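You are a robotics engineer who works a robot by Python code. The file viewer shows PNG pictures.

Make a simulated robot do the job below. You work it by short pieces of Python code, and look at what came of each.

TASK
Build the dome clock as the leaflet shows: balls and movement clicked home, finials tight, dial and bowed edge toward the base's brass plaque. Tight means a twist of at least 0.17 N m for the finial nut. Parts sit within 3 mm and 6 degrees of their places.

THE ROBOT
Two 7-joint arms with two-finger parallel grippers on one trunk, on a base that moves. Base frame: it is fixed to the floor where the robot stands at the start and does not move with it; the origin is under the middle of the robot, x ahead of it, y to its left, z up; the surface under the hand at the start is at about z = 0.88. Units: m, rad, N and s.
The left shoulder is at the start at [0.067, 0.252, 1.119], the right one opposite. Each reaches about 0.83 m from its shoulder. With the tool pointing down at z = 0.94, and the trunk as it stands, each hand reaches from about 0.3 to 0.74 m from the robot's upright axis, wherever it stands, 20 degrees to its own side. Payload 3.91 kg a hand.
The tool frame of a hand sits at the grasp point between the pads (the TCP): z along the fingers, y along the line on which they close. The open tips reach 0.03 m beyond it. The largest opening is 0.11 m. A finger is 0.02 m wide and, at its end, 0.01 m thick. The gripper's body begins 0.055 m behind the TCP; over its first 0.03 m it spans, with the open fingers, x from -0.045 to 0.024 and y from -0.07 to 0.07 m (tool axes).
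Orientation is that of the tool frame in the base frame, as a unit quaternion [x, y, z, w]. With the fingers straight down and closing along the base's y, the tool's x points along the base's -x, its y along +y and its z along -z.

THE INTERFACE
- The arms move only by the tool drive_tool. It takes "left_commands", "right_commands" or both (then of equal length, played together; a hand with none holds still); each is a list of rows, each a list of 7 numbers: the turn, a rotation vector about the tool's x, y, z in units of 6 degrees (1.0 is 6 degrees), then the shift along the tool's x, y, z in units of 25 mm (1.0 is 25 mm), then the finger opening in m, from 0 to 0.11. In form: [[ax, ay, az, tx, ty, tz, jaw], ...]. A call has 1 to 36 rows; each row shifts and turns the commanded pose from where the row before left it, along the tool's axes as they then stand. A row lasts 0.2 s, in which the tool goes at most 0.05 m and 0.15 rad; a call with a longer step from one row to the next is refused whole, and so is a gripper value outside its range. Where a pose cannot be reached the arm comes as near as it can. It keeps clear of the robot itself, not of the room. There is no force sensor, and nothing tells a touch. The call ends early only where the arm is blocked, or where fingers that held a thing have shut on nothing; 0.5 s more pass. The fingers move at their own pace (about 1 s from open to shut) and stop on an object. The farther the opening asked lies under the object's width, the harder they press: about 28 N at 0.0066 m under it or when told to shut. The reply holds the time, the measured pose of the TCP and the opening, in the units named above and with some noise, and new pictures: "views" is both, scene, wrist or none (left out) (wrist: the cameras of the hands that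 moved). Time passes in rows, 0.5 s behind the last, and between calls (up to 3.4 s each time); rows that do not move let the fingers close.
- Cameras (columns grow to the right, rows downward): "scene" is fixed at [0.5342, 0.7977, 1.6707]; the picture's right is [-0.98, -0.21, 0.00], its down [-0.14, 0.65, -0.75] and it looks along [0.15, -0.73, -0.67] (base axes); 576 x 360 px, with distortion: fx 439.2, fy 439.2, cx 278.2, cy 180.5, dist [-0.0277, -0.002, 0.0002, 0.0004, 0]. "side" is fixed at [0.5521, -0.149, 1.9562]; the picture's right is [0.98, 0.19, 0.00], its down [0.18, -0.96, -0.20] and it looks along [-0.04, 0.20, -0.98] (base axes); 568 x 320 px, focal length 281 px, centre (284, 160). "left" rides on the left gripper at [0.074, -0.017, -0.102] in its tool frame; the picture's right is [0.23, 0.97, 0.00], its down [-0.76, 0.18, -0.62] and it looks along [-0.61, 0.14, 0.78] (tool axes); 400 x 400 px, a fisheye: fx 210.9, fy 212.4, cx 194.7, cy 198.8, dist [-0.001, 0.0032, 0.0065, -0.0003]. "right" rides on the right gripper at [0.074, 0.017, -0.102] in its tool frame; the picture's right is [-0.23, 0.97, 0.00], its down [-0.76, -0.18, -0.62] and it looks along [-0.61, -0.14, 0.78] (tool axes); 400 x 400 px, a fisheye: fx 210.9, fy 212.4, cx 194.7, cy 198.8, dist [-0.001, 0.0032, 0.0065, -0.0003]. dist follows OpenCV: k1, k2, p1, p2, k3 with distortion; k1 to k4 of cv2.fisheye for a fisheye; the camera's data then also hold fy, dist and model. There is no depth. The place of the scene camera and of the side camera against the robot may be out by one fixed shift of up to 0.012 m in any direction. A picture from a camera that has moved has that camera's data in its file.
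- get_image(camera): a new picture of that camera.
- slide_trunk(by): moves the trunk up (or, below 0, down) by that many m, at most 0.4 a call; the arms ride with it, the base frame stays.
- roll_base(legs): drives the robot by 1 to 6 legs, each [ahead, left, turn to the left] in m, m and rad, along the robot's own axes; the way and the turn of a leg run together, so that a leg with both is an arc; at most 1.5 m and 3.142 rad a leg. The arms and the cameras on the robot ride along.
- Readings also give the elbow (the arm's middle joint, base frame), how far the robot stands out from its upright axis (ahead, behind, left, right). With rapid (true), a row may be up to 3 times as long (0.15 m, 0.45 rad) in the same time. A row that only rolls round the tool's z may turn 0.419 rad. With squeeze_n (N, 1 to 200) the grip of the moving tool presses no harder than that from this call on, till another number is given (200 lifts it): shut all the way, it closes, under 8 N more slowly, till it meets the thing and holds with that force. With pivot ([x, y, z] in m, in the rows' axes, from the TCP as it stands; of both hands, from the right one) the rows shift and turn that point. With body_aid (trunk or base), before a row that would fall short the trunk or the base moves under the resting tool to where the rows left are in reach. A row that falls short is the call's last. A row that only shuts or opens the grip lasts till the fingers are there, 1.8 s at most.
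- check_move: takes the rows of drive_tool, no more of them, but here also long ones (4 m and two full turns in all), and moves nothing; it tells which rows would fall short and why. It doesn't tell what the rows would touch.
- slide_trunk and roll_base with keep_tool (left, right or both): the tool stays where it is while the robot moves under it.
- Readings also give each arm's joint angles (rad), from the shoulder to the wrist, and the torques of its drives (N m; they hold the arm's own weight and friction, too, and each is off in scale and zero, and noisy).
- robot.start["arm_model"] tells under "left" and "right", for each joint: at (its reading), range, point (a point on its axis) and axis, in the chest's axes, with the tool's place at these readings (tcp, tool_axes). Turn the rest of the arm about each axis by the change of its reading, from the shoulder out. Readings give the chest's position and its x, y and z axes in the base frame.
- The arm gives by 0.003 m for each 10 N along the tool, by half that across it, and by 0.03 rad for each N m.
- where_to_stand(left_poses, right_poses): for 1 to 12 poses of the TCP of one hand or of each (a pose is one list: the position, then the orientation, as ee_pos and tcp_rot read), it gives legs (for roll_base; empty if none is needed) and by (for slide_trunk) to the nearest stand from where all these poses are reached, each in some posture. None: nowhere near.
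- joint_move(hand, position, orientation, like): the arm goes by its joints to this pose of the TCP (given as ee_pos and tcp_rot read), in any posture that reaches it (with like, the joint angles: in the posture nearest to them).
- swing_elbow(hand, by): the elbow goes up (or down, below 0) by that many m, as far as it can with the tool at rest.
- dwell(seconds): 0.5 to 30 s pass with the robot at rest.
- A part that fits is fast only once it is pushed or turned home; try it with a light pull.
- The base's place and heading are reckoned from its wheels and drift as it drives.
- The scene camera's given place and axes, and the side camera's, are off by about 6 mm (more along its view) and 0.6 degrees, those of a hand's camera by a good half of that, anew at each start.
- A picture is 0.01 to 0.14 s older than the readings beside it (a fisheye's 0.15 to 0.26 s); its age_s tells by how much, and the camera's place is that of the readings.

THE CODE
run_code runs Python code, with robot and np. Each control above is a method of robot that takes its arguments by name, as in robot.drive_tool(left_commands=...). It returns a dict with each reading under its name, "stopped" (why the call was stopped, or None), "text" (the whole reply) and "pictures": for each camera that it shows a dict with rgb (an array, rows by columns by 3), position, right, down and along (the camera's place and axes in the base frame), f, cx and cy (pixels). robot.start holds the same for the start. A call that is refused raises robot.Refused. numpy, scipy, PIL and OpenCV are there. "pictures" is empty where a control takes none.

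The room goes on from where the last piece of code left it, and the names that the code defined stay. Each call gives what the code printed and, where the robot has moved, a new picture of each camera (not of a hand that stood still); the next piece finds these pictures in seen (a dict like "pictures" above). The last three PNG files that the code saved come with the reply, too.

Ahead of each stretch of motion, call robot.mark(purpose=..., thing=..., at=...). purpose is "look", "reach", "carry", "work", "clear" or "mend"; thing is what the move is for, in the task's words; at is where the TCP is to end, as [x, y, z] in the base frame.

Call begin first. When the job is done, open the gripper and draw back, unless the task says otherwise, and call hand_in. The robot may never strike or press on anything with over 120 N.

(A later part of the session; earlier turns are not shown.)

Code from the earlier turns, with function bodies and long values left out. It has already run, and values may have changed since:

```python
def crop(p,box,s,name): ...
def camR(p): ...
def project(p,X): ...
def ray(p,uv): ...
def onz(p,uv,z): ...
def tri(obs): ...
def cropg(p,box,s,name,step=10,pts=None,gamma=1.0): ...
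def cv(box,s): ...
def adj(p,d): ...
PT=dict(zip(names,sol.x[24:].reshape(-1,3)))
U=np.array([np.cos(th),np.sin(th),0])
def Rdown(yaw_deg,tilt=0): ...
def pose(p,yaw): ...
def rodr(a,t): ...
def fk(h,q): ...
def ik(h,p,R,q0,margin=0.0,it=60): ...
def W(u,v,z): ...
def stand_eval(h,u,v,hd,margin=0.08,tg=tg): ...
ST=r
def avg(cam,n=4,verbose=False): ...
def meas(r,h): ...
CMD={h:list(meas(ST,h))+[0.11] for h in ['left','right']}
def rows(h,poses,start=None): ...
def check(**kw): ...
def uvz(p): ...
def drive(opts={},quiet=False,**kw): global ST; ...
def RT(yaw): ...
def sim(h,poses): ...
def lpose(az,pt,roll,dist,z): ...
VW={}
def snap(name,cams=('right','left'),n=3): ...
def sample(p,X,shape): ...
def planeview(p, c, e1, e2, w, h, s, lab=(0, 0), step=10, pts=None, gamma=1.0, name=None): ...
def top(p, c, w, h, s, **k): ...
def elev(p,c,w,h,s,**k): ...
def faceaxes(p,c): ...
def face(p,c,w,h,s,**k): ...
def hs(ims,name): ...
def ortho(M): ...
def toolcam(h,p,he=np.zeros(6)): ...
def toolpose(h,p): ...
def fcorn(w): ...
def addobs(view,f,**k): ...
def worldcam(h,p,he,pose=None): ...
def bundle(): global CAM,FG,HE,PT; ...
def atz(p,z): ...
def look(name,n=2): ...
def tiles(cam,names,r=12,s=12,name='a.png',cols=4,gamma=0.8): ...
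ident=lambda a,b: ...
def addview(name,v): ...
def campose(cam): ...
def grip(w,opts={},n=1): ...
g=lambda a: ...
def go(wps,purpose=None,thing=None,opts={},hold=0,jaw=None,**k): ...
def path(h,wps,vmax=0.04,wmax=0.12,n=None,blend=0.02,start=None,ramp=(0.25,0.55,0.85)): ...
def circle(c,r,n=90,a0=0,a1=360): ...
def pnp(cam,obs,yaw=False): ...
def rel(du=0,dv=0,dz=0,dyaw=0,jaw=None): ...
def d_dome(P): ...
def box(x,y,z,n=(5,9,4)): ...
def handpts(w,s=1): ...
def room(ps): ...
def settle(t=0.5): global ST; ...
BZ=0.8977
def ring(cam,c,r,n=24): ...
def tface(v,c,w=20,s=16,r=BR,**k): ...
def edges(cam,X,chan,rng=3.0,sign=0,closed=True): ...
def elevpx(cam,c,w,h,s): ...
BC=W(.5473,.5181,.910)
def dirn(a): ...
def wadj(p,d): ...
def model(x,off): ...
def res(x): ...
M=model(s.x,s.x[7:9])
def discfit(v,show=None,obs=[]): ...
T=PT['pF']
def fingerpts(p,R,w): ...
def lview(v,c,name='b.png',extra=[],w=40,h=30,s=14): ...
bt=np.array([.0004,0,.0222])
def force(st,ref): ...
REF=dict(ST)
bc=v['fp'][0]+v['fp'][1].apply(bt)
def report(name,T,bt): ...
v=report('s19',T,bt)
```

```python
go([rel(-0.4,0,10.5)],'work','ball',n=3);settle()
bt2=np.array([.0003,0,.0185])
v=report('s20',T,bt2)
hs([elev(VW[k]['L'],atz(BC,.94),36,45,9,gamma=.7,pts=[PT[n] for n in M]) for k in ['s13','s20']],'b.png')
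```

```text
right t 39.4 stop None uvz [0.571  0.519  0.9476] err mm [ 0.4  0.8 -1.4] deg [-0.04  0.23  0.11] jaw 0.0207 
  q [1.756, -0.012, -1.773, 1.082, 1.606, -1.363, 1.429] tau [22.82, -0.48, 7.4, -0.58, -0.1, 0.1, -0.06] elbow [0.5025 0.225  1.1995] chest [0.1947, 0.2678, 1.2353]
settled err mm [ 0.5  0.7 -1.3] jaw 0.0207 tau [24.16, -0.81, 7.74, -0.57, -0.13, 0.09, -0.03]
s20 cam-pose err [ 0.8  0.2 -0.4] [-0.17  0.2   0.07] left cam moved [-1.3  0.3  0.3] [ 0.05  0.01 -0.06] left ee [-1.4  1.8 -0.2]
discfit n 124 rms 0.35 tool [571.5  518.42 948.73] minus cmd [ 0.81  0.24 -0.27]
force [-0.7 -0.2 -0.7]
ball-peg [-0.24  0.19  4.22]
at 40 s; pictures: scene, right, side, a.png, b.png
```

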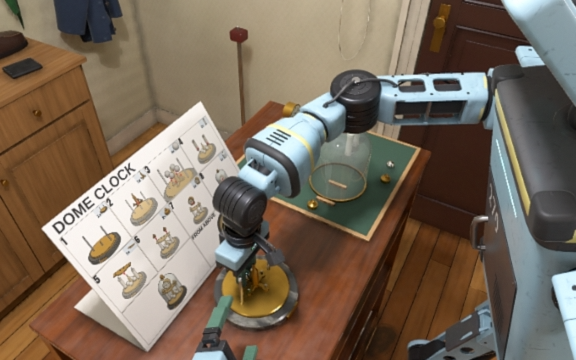

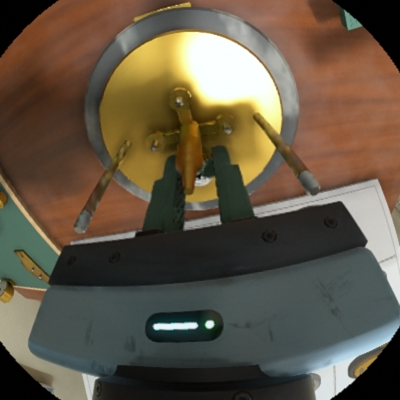

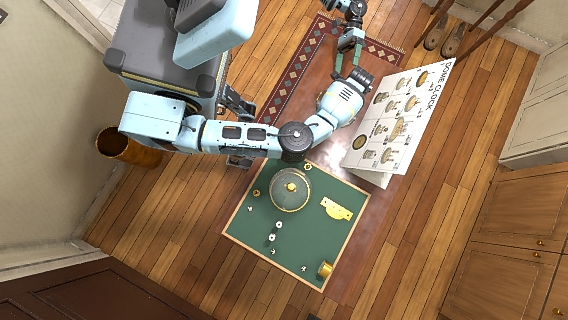

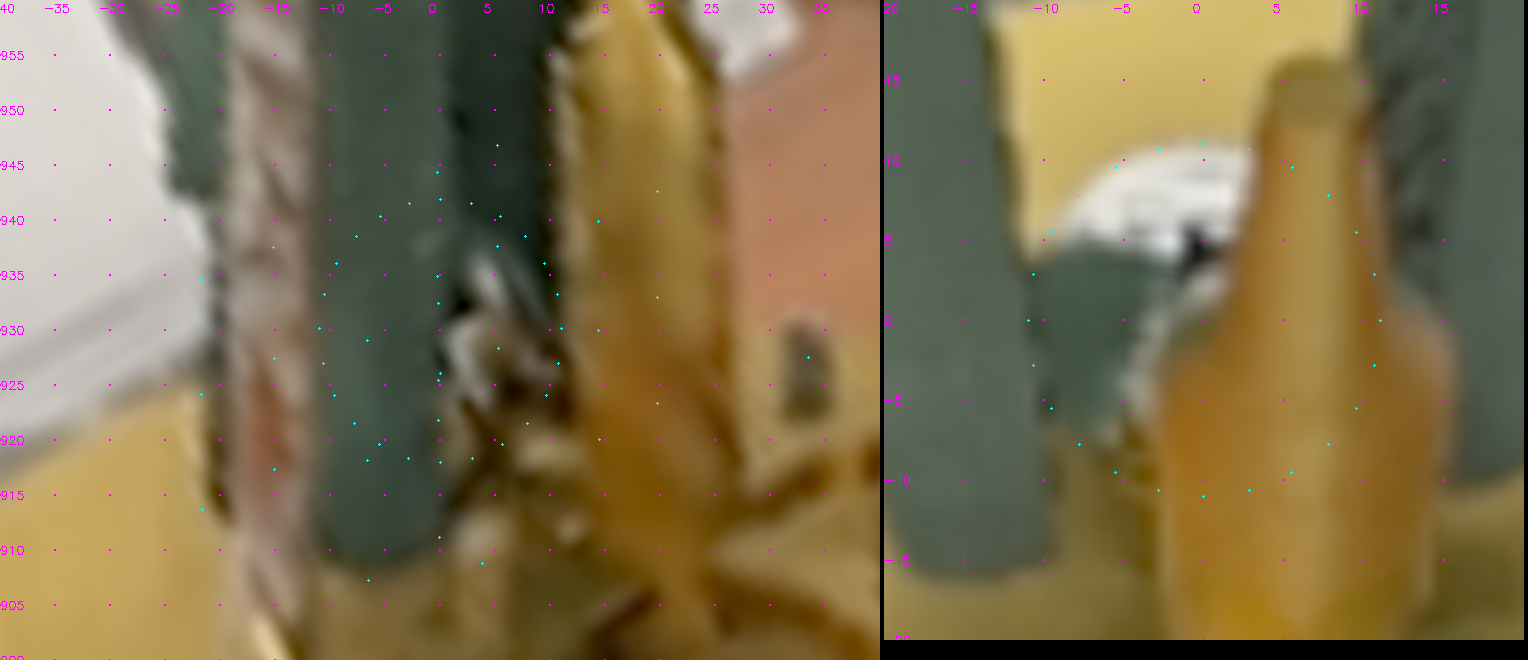

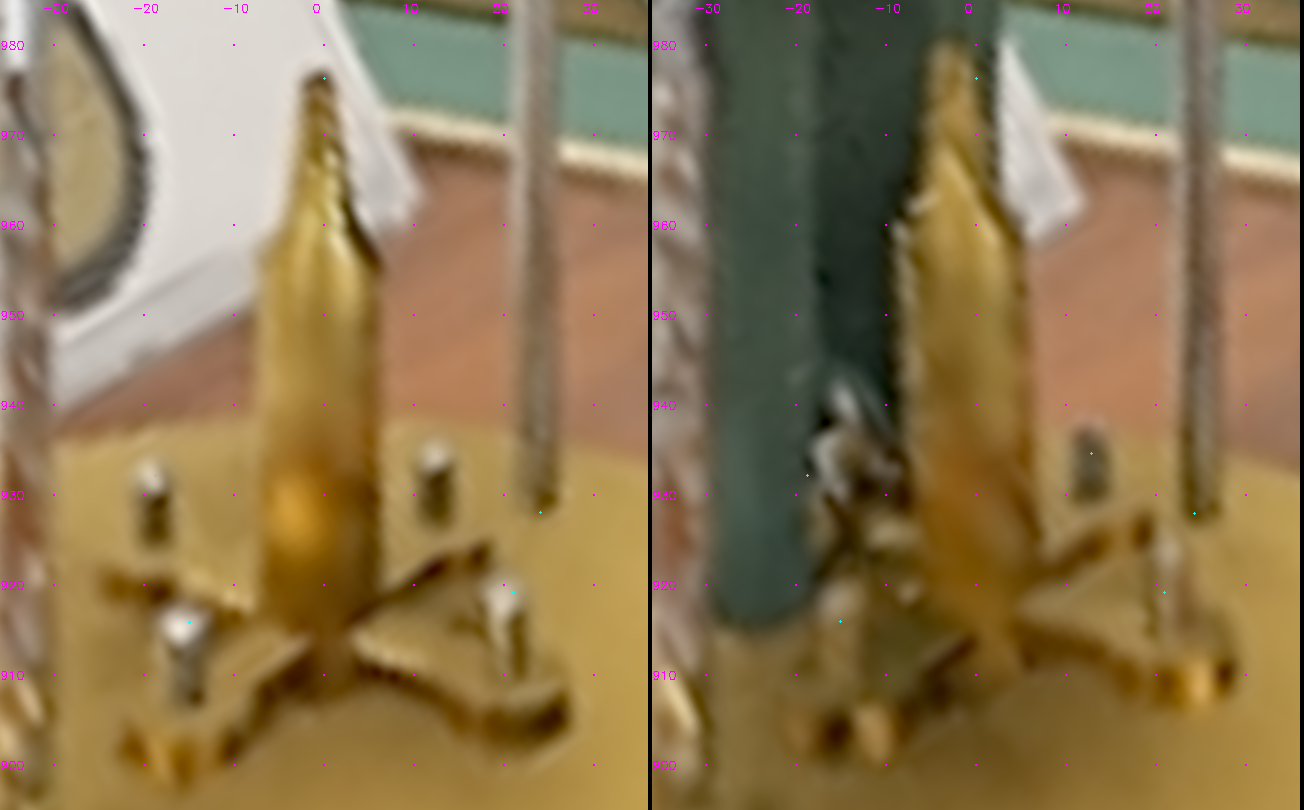

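```python
go([rel(0,0,-4.8)],'work','ball',n=2)
robot.mark(purpose='clear',thing='ball',at=[round(float(x),4) for x in CMD['right'][0]])
grip(0.032)
B2=atz(PT['ball2'],BZ)
w1=[(atz(CMD['right'][0],1.075),RT(0),0.032),(W(.47,.2,1.115),RT(28),0.036),(atz(B2,1.11)+W(-.0015,0,0),RT(45),0.036),(atz(B2,0.95)+W(-.0015,0,0),RT(45),0.036)]
room(path('right',w1,blend=0.016));room(path('right',w1+[(atz(B2,0.921),RT(45),0.036)],blend=.016))
```

```text
right t 40.6 stop None uvz [0.5718 0.5186 0.9452] err mm [1.1 0.4 1. ] deg [-0.02  0.11 -0.  ] jaw 0.0207 
  q [1.747, -0.012, -1.773, 1.079, 1.602, -1.358, 1.428] tau [22.46, 0.93, 6.38, -0.53, -0.32, -0.03, 0.01] elbow [0.4995 0.2256 1.1983] chest [0.1944, 0.268, 1.2354]
right t 41.2 stop None uvz [0.5715 0.5177 0.9433] err mm [ 0.8 -0.5 -0.9] deg [-0.13  0.09 -0.  ] jaw 0.0316 
  q [1.747, -0.01, -1.775, 1.079, 1.6, -1.356, 1.428] tau [23.46, -0.51, 7.2, 0.09, 0.04, 0.06, 0.02] elbow [0.5017 0.2239 1.1954] chest [0.1948, 0.2677, 1.2354]
room: hand-dome, arm-dome, hand-leaflet, arm-leaflet, lefthand, -ik, q7 margin [ 0.0398  0.0819  0.0846  0.1384  0.0424 -0.0001  1.5222]
every row is in reach
room: hand-dome, arm-dome, hand-leaflet, arm-leaflet, lefthand, -ik, q7 margin [ 0.0394  0.0621  0.0846  0.1383  0.0423 -0.0001  1.5219]
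every row is in reach
at 41 s; pictures: scene, right, side
```

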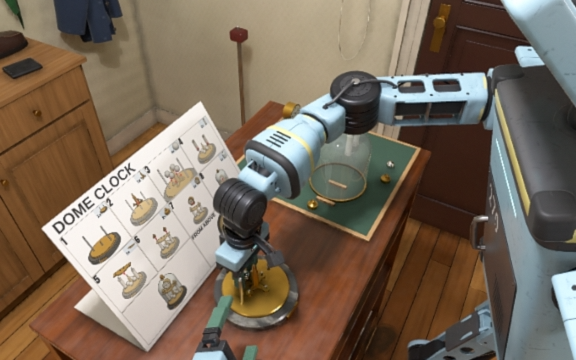

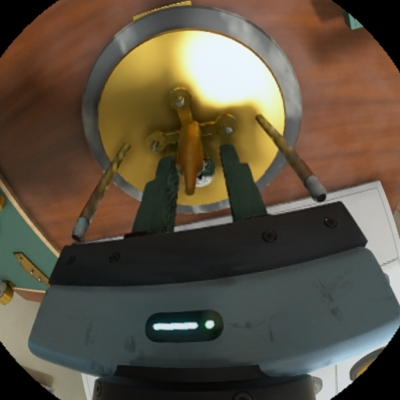

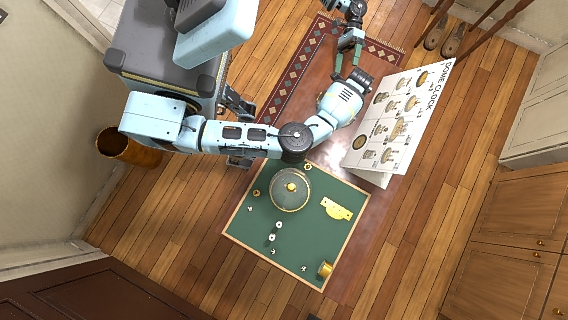

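```python
go(w1,'reach','ball',blend=0.016);settle()
v=look('s21')
BR=.011
face(v['R'],B2,20,20,20,step=5,gamma=0.6,name='a.png',pts=ring(v['R'],B2,BR))
elev(v['L'],atz(BC,.935),42,45,13,name='c.png',pts=np.r_[[PT[n] for n in M],ring(v['L'],atz(PT['pF'],.9257),BR)],gamma=0.7,step=5)
print(uvz(v['pose'][0]-B2)*1e3)
```

```text
right t 46.3 stop None uvz [ 0.4516 -0.0019  0.9487] err mm [ 1.  -2.5 -1.3] deg [ 0.12 -0.19  0.13] jaw 0.0343 
  q [1.885, 1.763, -1.997, 2.417, 1.286, -1.34, 0.236] tau [5.08, -0.42, 6.39, 1.63, -0.13, 0.21, 0.08] elbow [ 0.2741 -0.2399  1.2152] chest [0.1941, 0.2686, 1.2357]
settled err mm [ 0.8 -2.4 -0.9] jaw 0.0343 tau [5.51, -0.11, 6.67, 2.02, -0.02, 0.03, 0.02]
s21 cam-pose err [ 0.3  0.1 -1. ] [ 0.17 -0.01  0.17] left cam moved [-1.3  0.3 -0.1] [ 0.05  0.05 -0.05] left ee [-1.3  1.1 -0.7]
[-0.9559 -1.1415 51.3664]
at 47 s; pictures: scene, right, side, a.png, c.png
```

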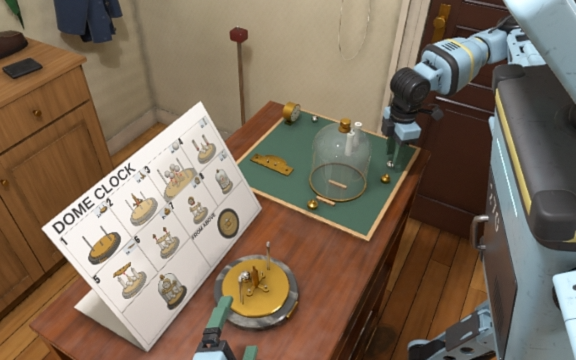

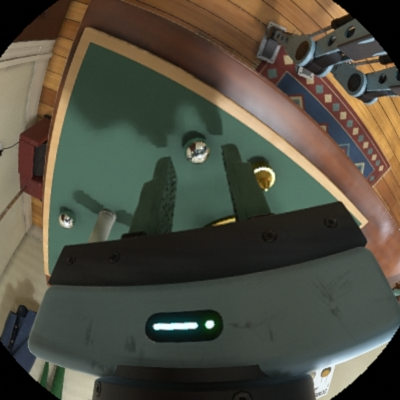

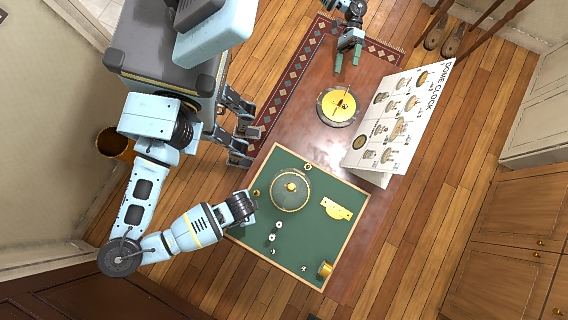

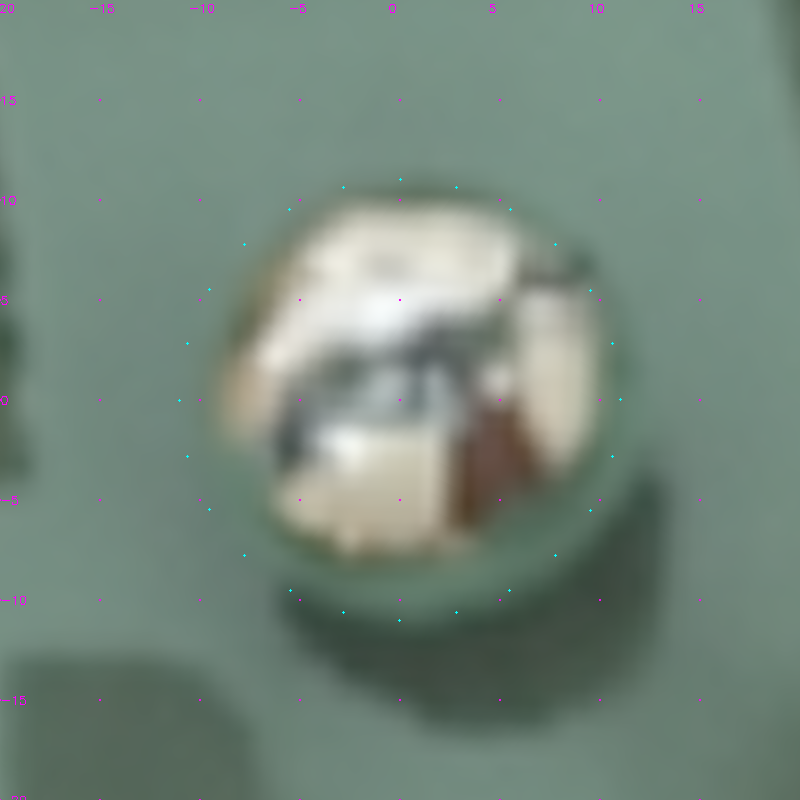

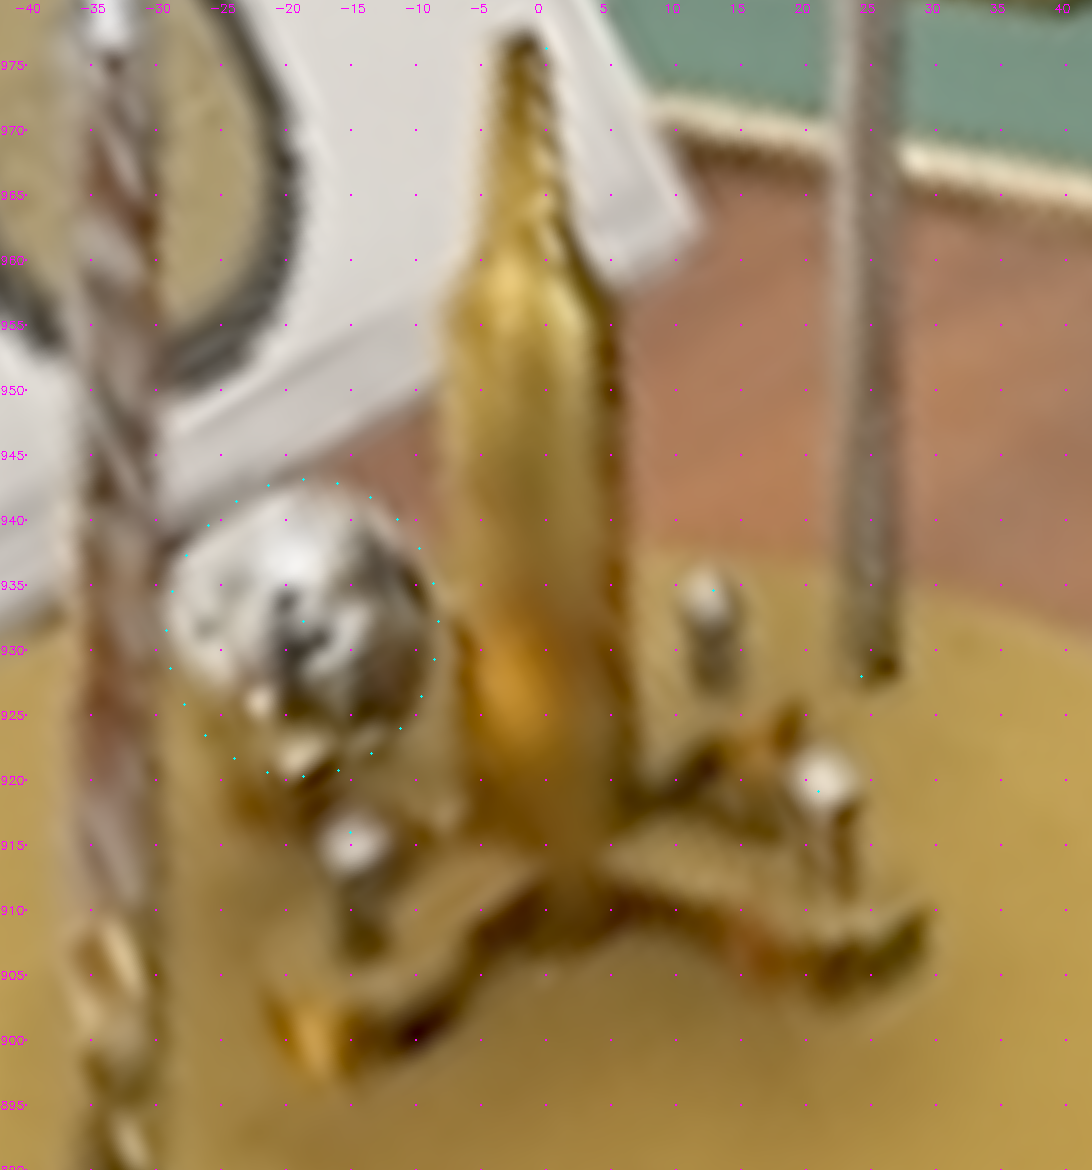

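```python
def facept(cam,c,a,b,z=None):
    e1,e2=faceaxes(cam,c);return onz(cam,project(cam,c+(a*e1+b*e2)*1e-3),c[2] if z is None else z)[0]
def pickball(v,B,a,b,name):
    X=facept(v['R'],B,a,b);d=uvz(atz(X,.9207)-v['pose'][0])*1e3;print('corr',d)
    go([rel(*d,jaw=CMD['right'][2])],'reach','ball',n=4)
    grip(0.0)
    v=look(name);return v
v=pickball(v,B2,0.8,-0.4,'s22')
bz=v['pose'][0][2]-BZ;print(bz);bt=np.array([0,0,bz])
T=PT['pN']
w=[(atz(CMD['right'][0],1.11),RT(45),0),(W(.465,.2,1.11),RT(28),0),(atz(T,1.06)-.001*U,RT(0),0),(atz(T,0.963)-.001*U,RT(0),0)]
room(path('right',w,blend=.013))
tface(v,bt,r=.011,name='c.png',gamma=.6);
```

```text
corr [  1.0356   0.2305 -28.3664]
right t 48.1 stop None uvz [ 0.4523 -0.0008  0.9202] err mm [ 0.6 -1.6 -1.4] deg [ 0.22 -0.13  0.13] jaw 0.0343 
  q [1.827, 1.719, -2.053, 2.379, 1.215, -1.248, 0.265] tau [5.61, -0.05, 6.76, 2.52, 0.06, 0.01, 0.07] elbow [ 0.2853 -0.2386  1.2175] chest [0.1941, 0.2686, 1.2357]
right t 48.6 stop None uvz [ 0.4524 -0.0007  0.9205] err mm [ 0.7 -1.5 -1.1] deg [ 0.22 -0.13  0.13] jaw 0.0204 
  q [1.827, 1.719, -2.051, 2.379, 1.215, -1.248, 0.265] tau [5.73, -0.54, 6.31, 2.38, 0.02, 0.04, 0.01] elbow [ 0.2853 -0.2386  1.2175] chest [0.1941, 0.2686, 1.2357]
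s22 cam-pose err [-0.6  0.1 -0.9] [ 0.22 -0.04  0.12] left cam moved [-1.3  0.2 -0.2] [ 0.05  0.05 -0.06] left ee [-1.3  1.  -0.8]
0.02289948749740145
room: hand-dome, arm-dome, hand-leaflet, arm-leaflet, lefthand, -ik, q7 margin [ 0.0399  0.0688  0.1329  0.1851  0.0345 -0.0001  1.3849]
every row is in reach
at 49 s; pictures: scene, right, side, c.png
```

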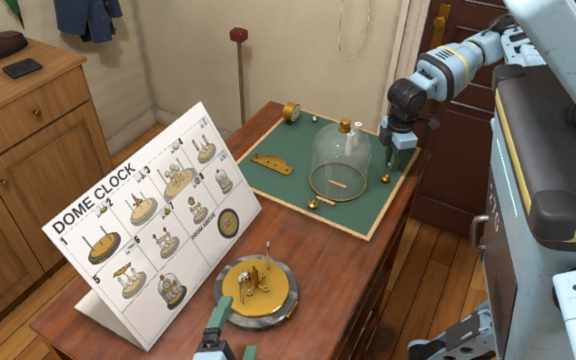

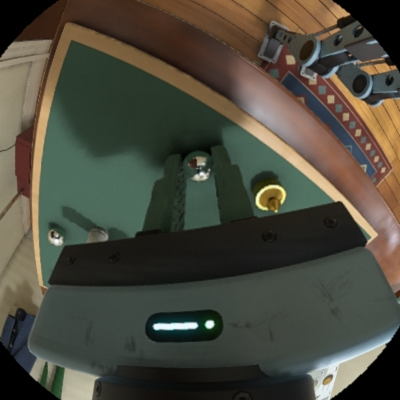

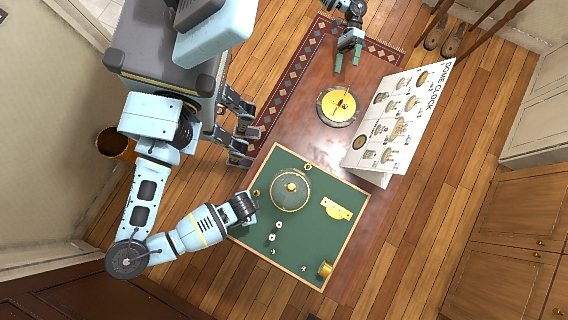

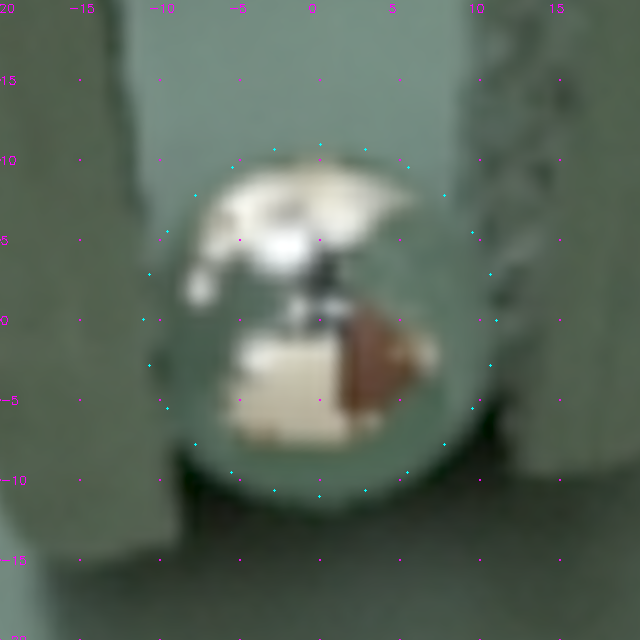

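```python
bt=np.array([.0008,0,bz])
w=[(atz(CMD['right'][0],1.11),RT(45),0),(W(.465,.2,1.11),RT(28),0),(atz(T,1.06)+.0002*U,RT(0),0),(atz(T,0.965)+.0002*U,RT(0),0)]
r=go(w,'carry','ball',blend=0.013,vmax=0.038)
def hover(name,T,bt):
    global REF
    settle();REF=dict(ST)
    v=look(name);discfit(v)
    cropg(v['F'],(130,85,280,215),8,'b.png',pts=project(v['F'],[PT[k] for k in M]),gamma=.7)
    bc=v['fp'][0]+v['fp'][1].apply(bt);print('ball-peg',np.round(uvz(bc-T)*1e3,2))
    hs([lview(v,atz(T,.935),extra=ring(v['L'],bc,.011),name=None,s=14,w=32),tface(v,bt,r=.011,gamma=.6)],'a.png');return v
if not r['stopped']: v=hover('s23',T,bt)
```

```text
right t 54.1 stop None uvz [0.5237 0.5185 0.9638] err mm [ 0.4  0.5 -1.2] deg [-0.09 -0.13  0.11] jaw 0.02 
  q [1.801, 0.017, -1.782, 1.297, 1.602, -1.361, 1.611] tau [21.76, 0.17, 7.95, 0.48, -0.09, 0.1, 0.03] elbow [0.5038 0.216  1.2173] chest [0.1959, 0.2671, 1.2353]
settled err mm [-0.7 -0.3 -2.1] jaw 0.02 tau [22.22, 0.29, 8.12, -0.3, 0.03, 0.03, 0.06]
s23 cam-pose err [ 0.3  1.1 -2.6] [ 0.03 -0.18  0.06] left cam moved [-1.3  0.3 -0.2] [ 0.04  0.06 -0.06] left ee [-1.3  1.1 -0.8]
discfit n 99 rms 0.22 tool [522.61 518.33 963.7 ] minus cmd [-0.73  0.34 -1.3 ]
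ball-peg [-1.27  0.32 14.78]
at 55 s; pictures: scene, right, side, b.png, a.png
```

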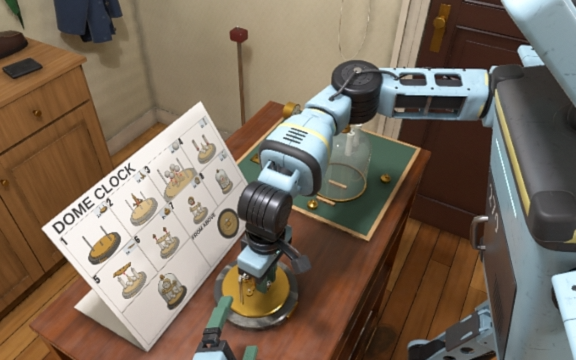

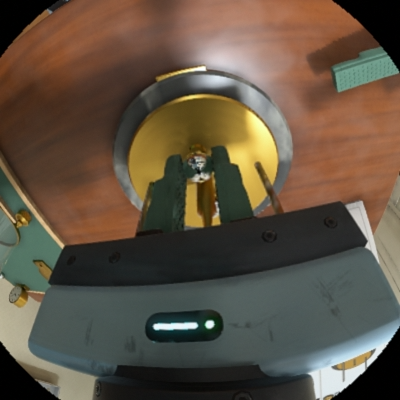

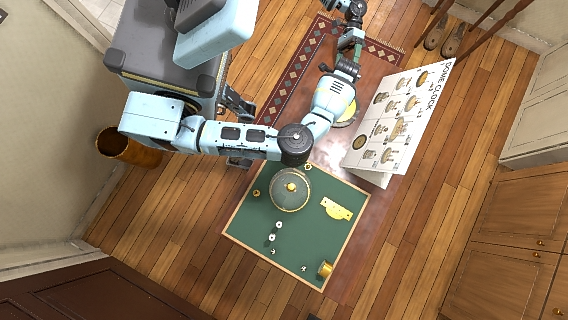

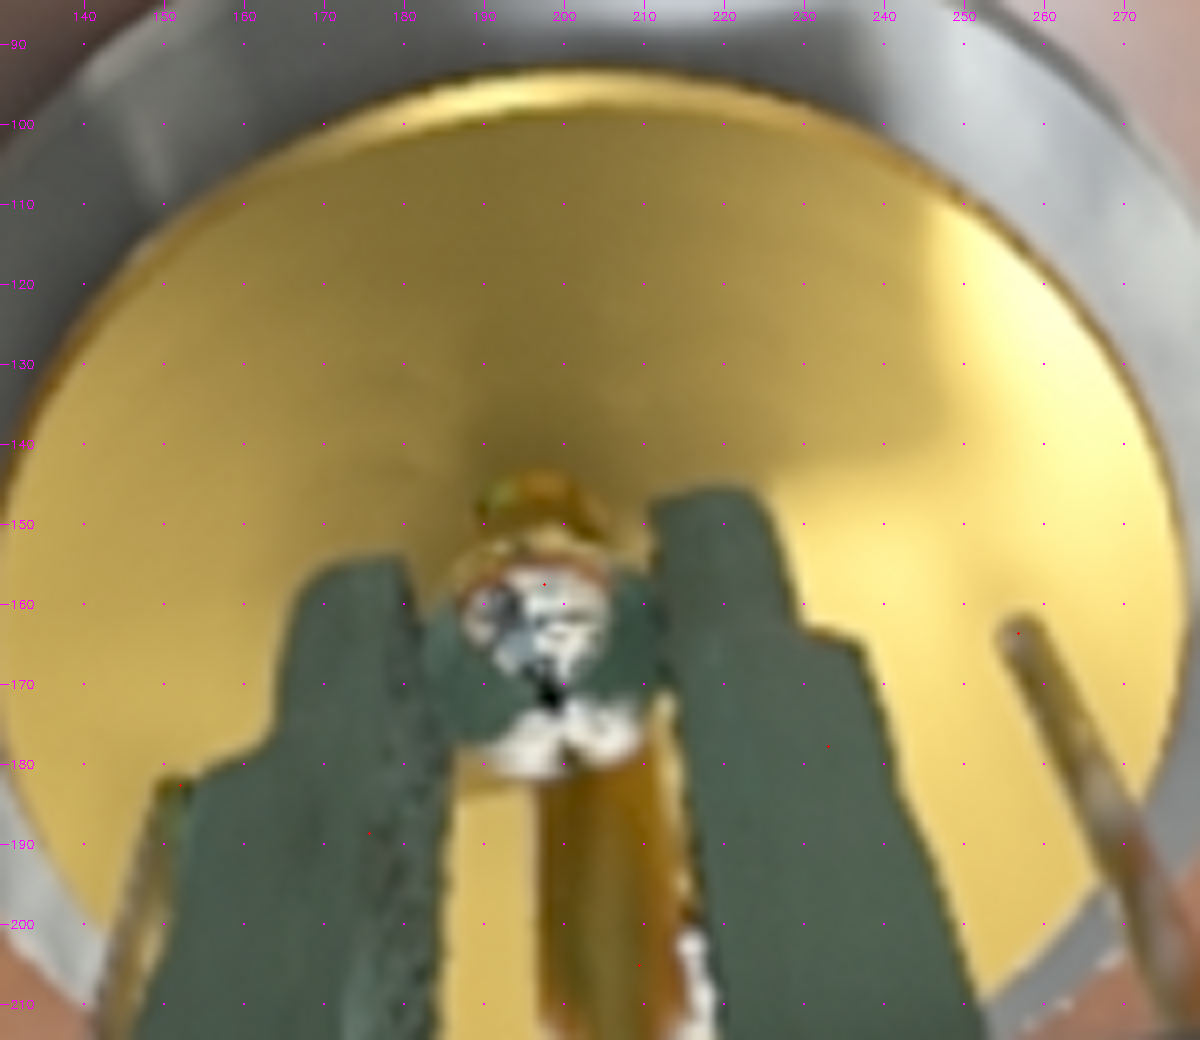

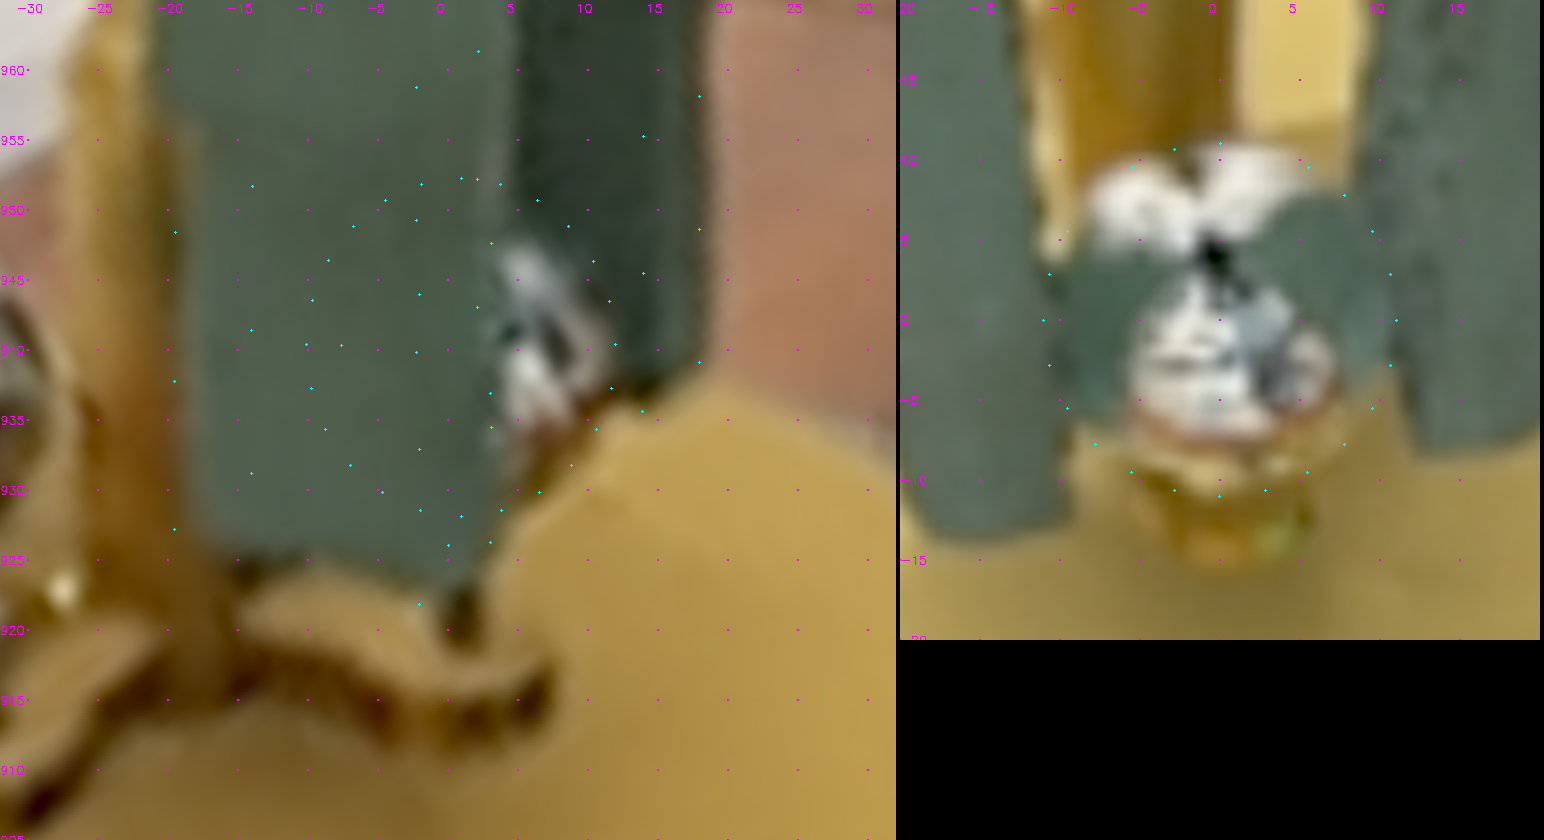

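```python
def insertball(v,T,bt,du,dv,name):
    z0=v['fp'][0][2];zs=.9257+bt[2];d1=(zs+.004-z0)*1e3
    e0=(meas(ST,'right')[0]-CMD['right'][0])[2]
    go([rel(du,dv,-2.5),rel(du,dv,d1)],'work','ball',n=4,blend=0)
    F=force(ST,REF);e1=(meas(ST,'right')[0]-CMD['right'][0])[2];print('force',F,'lag',(e1-e0)*1e3)
    if F[2]<5:
        go([rel(0,0,(zs-.0075-CMD['right'][0][2])*1e3)],'work','ball',n=4)
    settle();return report(name,T,bt)
v=insertball(v,T,bt,1.2,-0.3,'s24')
```

```text
right t 55.7 stop None uvz [0.5252 0.5167 0.9502] err mm [ 0.6 -1.  -3.7] deg [0.   0.   0.11] jaw 0.02 
  q [1.78, 0.017, -1.789, 1.286, 1.59, -1.347, 1.602] tau [22.07, 1.21, 8.04, -0.02, -0.48, 0.14, 0.09] elbow [0.5089 0.2179 1.2077] chest [0.1959, 0.2672, 1.2352]
force [-2.  -0.7  1.1] lag -1.6014425267163457
right t 56.7 stop None uvz [0.5235 0.518  0.9466] err mm [-1.1  0.4  5.5] deg [ 0.13 -0.09  0.24] jaw 0.0206 
  q [1.773, 0.009, -1.806, 1.271, 1.593, -1.328, 1.595] tau [16.53, 0.81, 3.98, -0.71, -0.87, 0.32, 0.07] elbow [0.5046 0.2178 1.2086] chest [0.1931, 0.2685, 1.2358]
settled err mm [-1.   0.5  5.4] jaw 0.0201 tau [17.21, 1.53, 4.41, -0.75, -0.76, 0.17, 0.1]
s24 cam-pose err [-0.3  1.2  4.1] [ 0.21 -0.12  0.06] left cam moved [-1.6  0.7 -0.7] [-0.05 -0.04  0.13] left ee [-2.6  0.2 -0.8]
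discfit n 84 rms 0.21 tool [523.51 518.63 946.86] minus cmd [-1.03  0.94  5.76]
force [-3.7 -1.  12.8]
ball-peg [-0.36  0.71 -2.05]
at 57 s; pictures: scene, right, side, a.png
```

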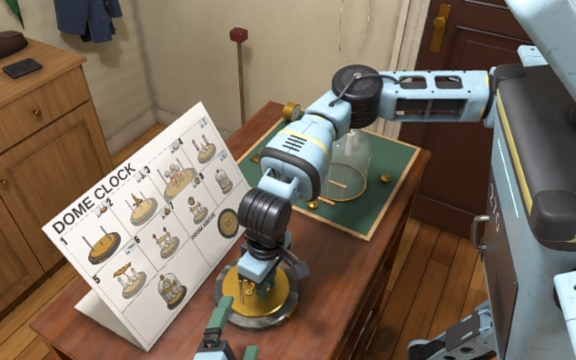

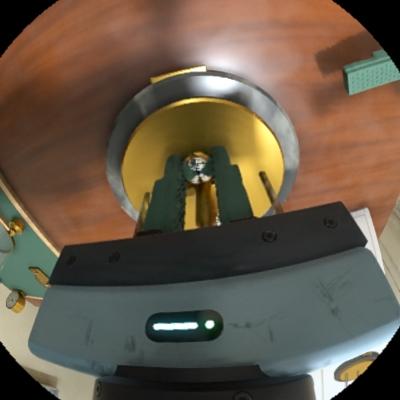

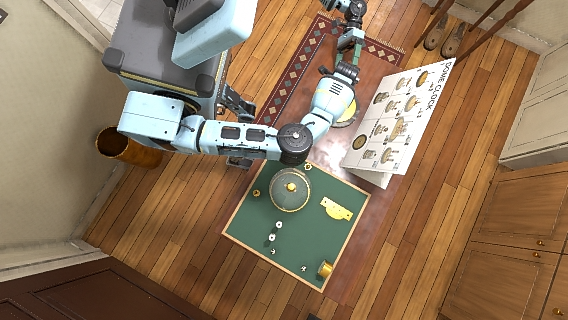

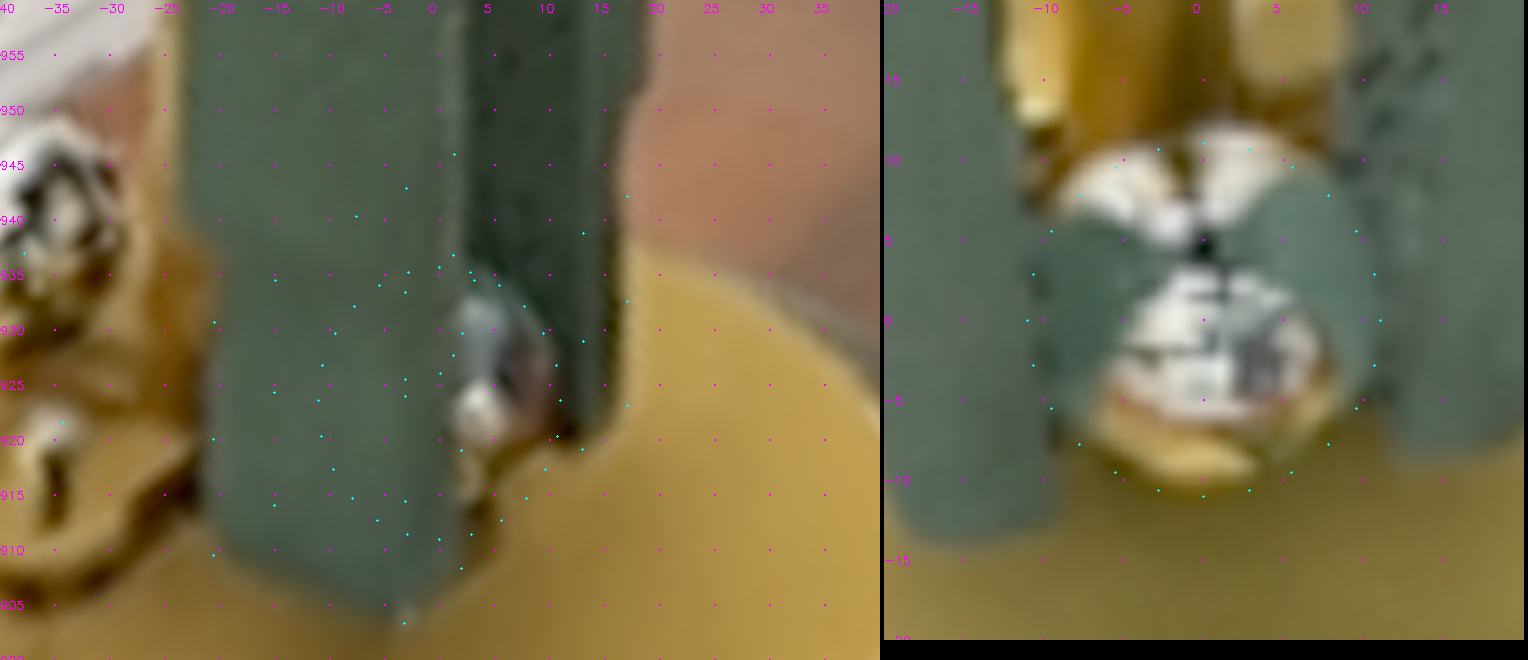

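```python
def pull(name,dz=10.5,ref='s21'):
    go([rel(0,0,dz)],'work','ball',n=3);settle()
    v=look(name);discfit(v);print('force',force(ST,REF))
    hs([elev(VW[k]['L'],atz(BC,.94),38,45,9,gamma=.7,pts=[PT[n] for n in M]) for k in [ref,name]],'b.png');return v
v=pull('s25',11)
hs([cropg(VW[k]['right'],(160,130,240,230),8,None,gamma=0.7) for k in ['s24','s25']],'a.png')
```

```text
right t 58.2 stop None uvz [0.5244 0.5174 0.9501] err mm [-0.1 -0.3 -2. ] deg [ 0.02 -0.11  0.11] jaw 0.0201 
  q [1.78, 0.012, -1.799, 1.276, 1.597, -1.339, 1.597] tau [23.09, 1.6, 8.08, -0.94, -0.42, -0.05, 0.01] elbow [0.5036 0.2212 1.2088] chest [0.194, 0.2685, 1.2359]
settled err mm [-0.1 -0.6 -2. ] jaw 0.0201 tau [22.86, 1.66, 7.91, -0.4, -0.45, -0.17, 0.05]
s25 cam-pose err [ 0.2  0.8 -0.3] [ 0.18 -0.05  0.09] left cam moved [-0.6  0.3  0.3] [-0.05 -0.   -0.08] left ee [-0.6  0.4 -0.3]
discfit n 92 rms 0.23 tool [524.58 518.39 951.65] minus cmd [ 0.04  0.7  -0.45]
force [-2.1  1.  -0.4]
at 59 s; pictures: scene, right, side, b.png, a.png
```

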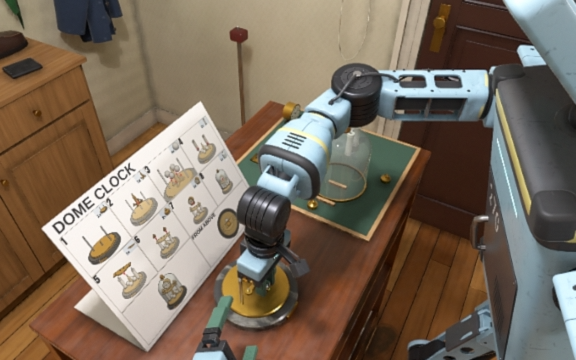

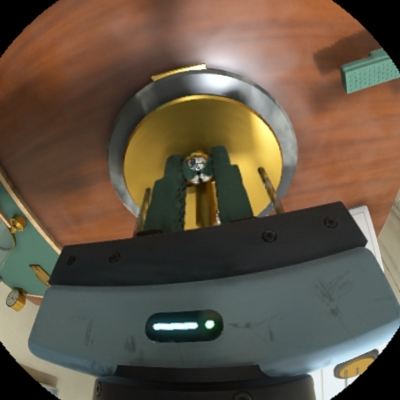

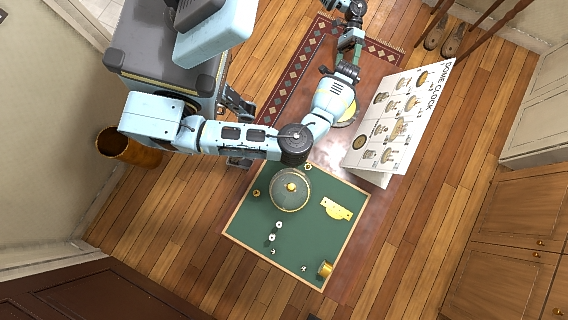

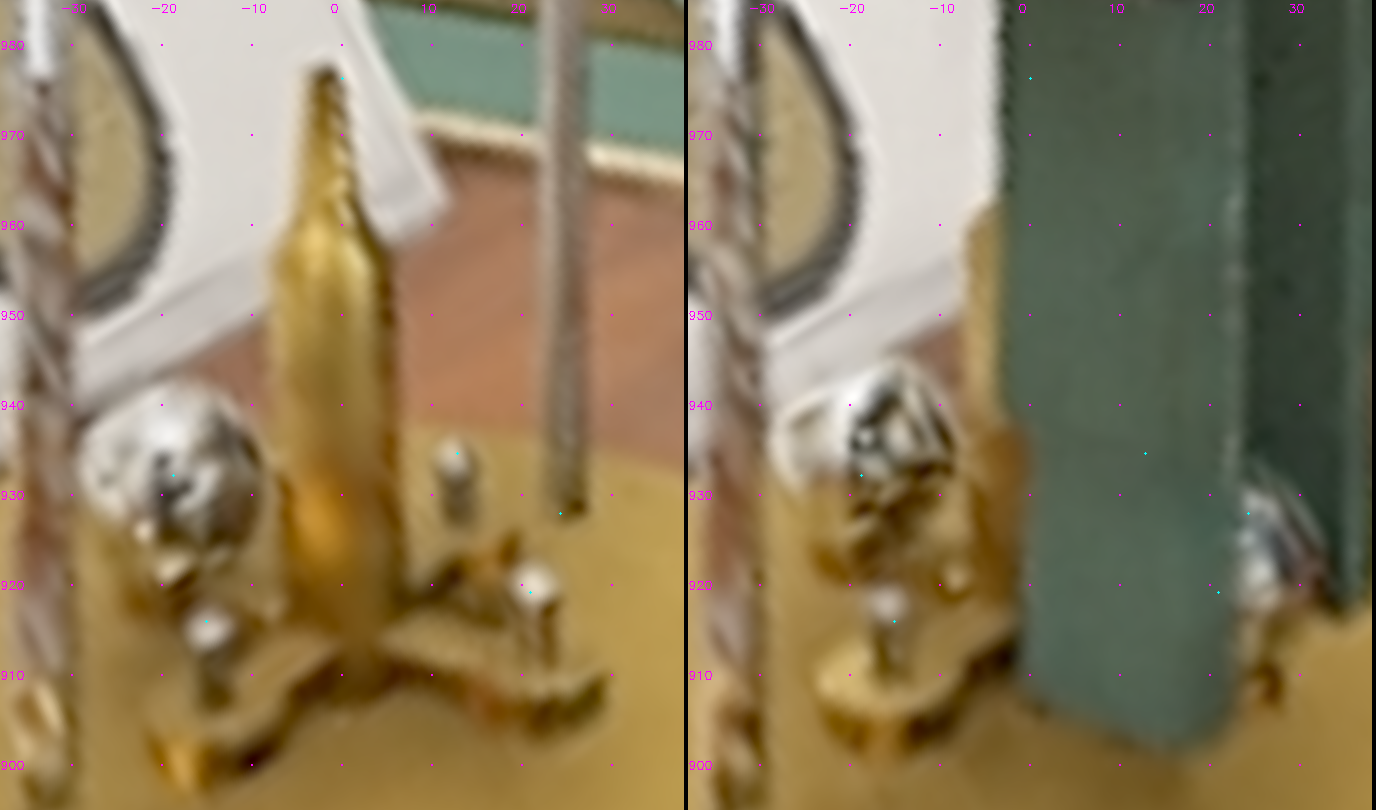

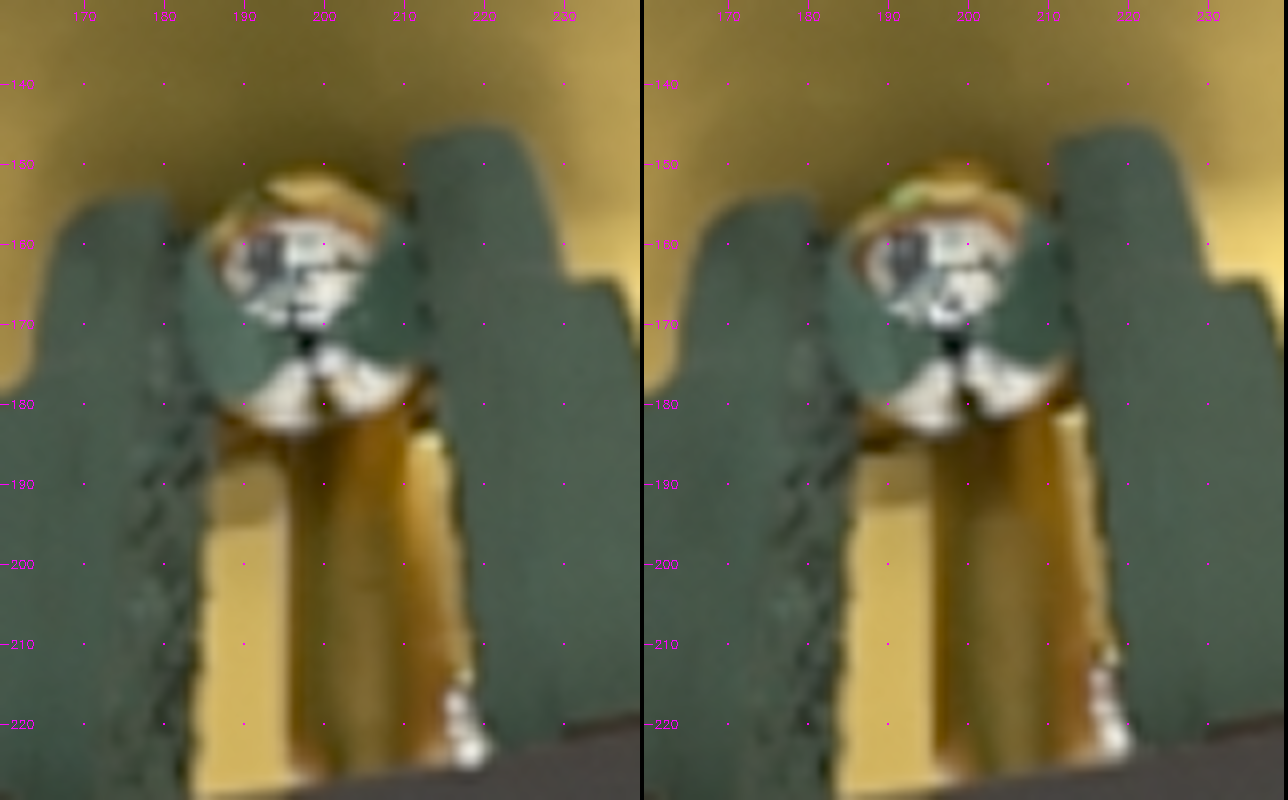

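```python
def release(thing,w):
    robot.mark(purpose='clear',thing=thing,at=[round(float(x),4) for x in CMD['right'][0]]);grip(w)
go([rel(-0.6,0,-4.6)],'work','ball',n=2)
release('ball',0.032)
B3=atz(PT['ball3'],BZ)
w1=[(atz(CMD['right'][0],1.075),RT(0),0.032),(W(.575,.25,1.15),RT(45),0.036),(atz(B3,1.14)+W(-.001,.001,0),RT(90),0.036),(atz(B3,0.95)+W(-.001,.001,0),RT(90),0.036)]
room(path('right',w1+[(atz(B3,0.921),RT(90),0.036)],blend=.016));print(len(path('right',w1)))
```

```text
right t 59.2 stop None uvz [0.5248 0.5179 0.9478] err mm [0.8 0.2 0.3] deg [ 0.17 -0.32 -0.  ] jaw 0.0201 
  q [1.775, 0.012, -1.803, 1.279, 1.588, -1.333, 1.604] tau [20.94, 0.4, 6.89, 0.25, 0.18, -0.12, 0.03] elbow [0.5035 0.214  1.2093] chest [0.1941, 0.2684, 1.236]
right t 59.9 stop None uvz [0.5252 0.5173 0.9466] err mm [ 1.3 -0.4 -0.9] deg [-0.11 -0.02  0.11] jaw 0.0321 
  q [1.772, 0.01, -1.803, 1.271, 1.593, -1.337, 1.597] tau [22.0, -0.64, 7.94, -0.37, 0.1, -0.04, 0.01] elbow [0.5037 0.2187 1.2067] chest [0.1941, 0.2683, 1.236]
room: hand-dome, arm-dome, hand-leaflet, arm-leaflet, lefthand, -ik, q7 margin [ 0.0331  0.0906  0.129   0.1808  0.0352 -0.0002  1.3912]
every row is in reach
27
at 60 s; pictures: scene, right, side
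```

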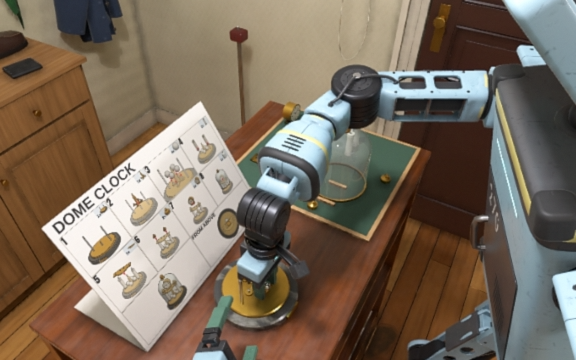

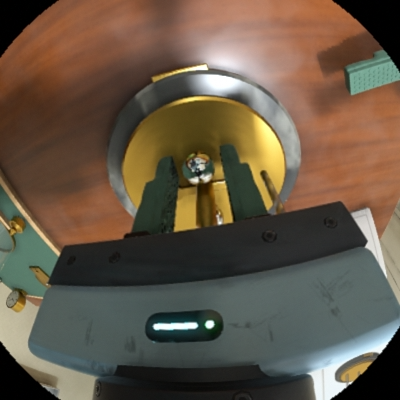

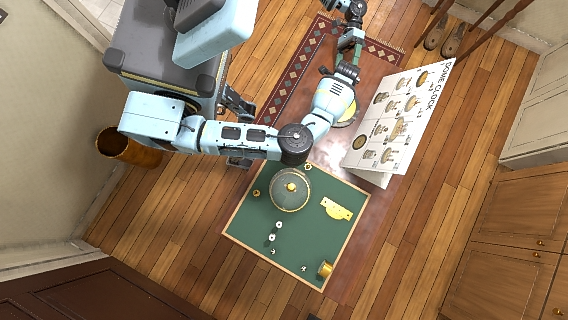

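```python
go(w1,'reach','ball',blend=0.016,vmax=0.044);settle()
v=look('s26')
face(v['R'],B3,20,20,20,step=5,gamma=0.6,name='a.png',pts=ring(v['R'],B3,BR))
elev(v['L'],atz(BC,.935),42,45,13,name='c.png',pts=np.r_[[PT[n] for n in M],ring(v['L'],atz(PT['pF'],.9257),BR),ring(v['L'],atz(PT['pN'],.9257),BR)],gamma=0.7,step=5)
print(uvz(v['pose'][0]-B3)*1e3)
```

```text
right t 65.3 stop None uvz [ 0.6046 -0.0881  0.9476] err mm [ 1.5 -1.3 -2.4] deg [0.13 0.19 0.04] jaw 0.0353 
  q [1.66, 1.553, -1.691, 1.766, 1.517, -1.299, -1.019] tau [9.73, 3.34, 8.84, 1.26, -0.07, 0.0, 0.03] elbow [ 0.3371 -0.2179  1.2232] chest [0.1936, 0.2675, 1.2363]
settled err mm [ 1.5 -1.2 -2. ] jaw 0.0353 tau [10.96, 3.23, 8.45, 0.62, 0.01, 0.05, -0.02]
s26 cam-pose err [-0.5  0.7 -2.8] [0.14 0.1  0.13] left cam moved [-0.6  0.2 -0.2] [-0.04  0.04 -0.07] left ee [-1.7  0.2 -1.2]
[-0.5164  0.7676 49.9249]
at 66 s; pictures: scene, right, side, a.png, c.png
```

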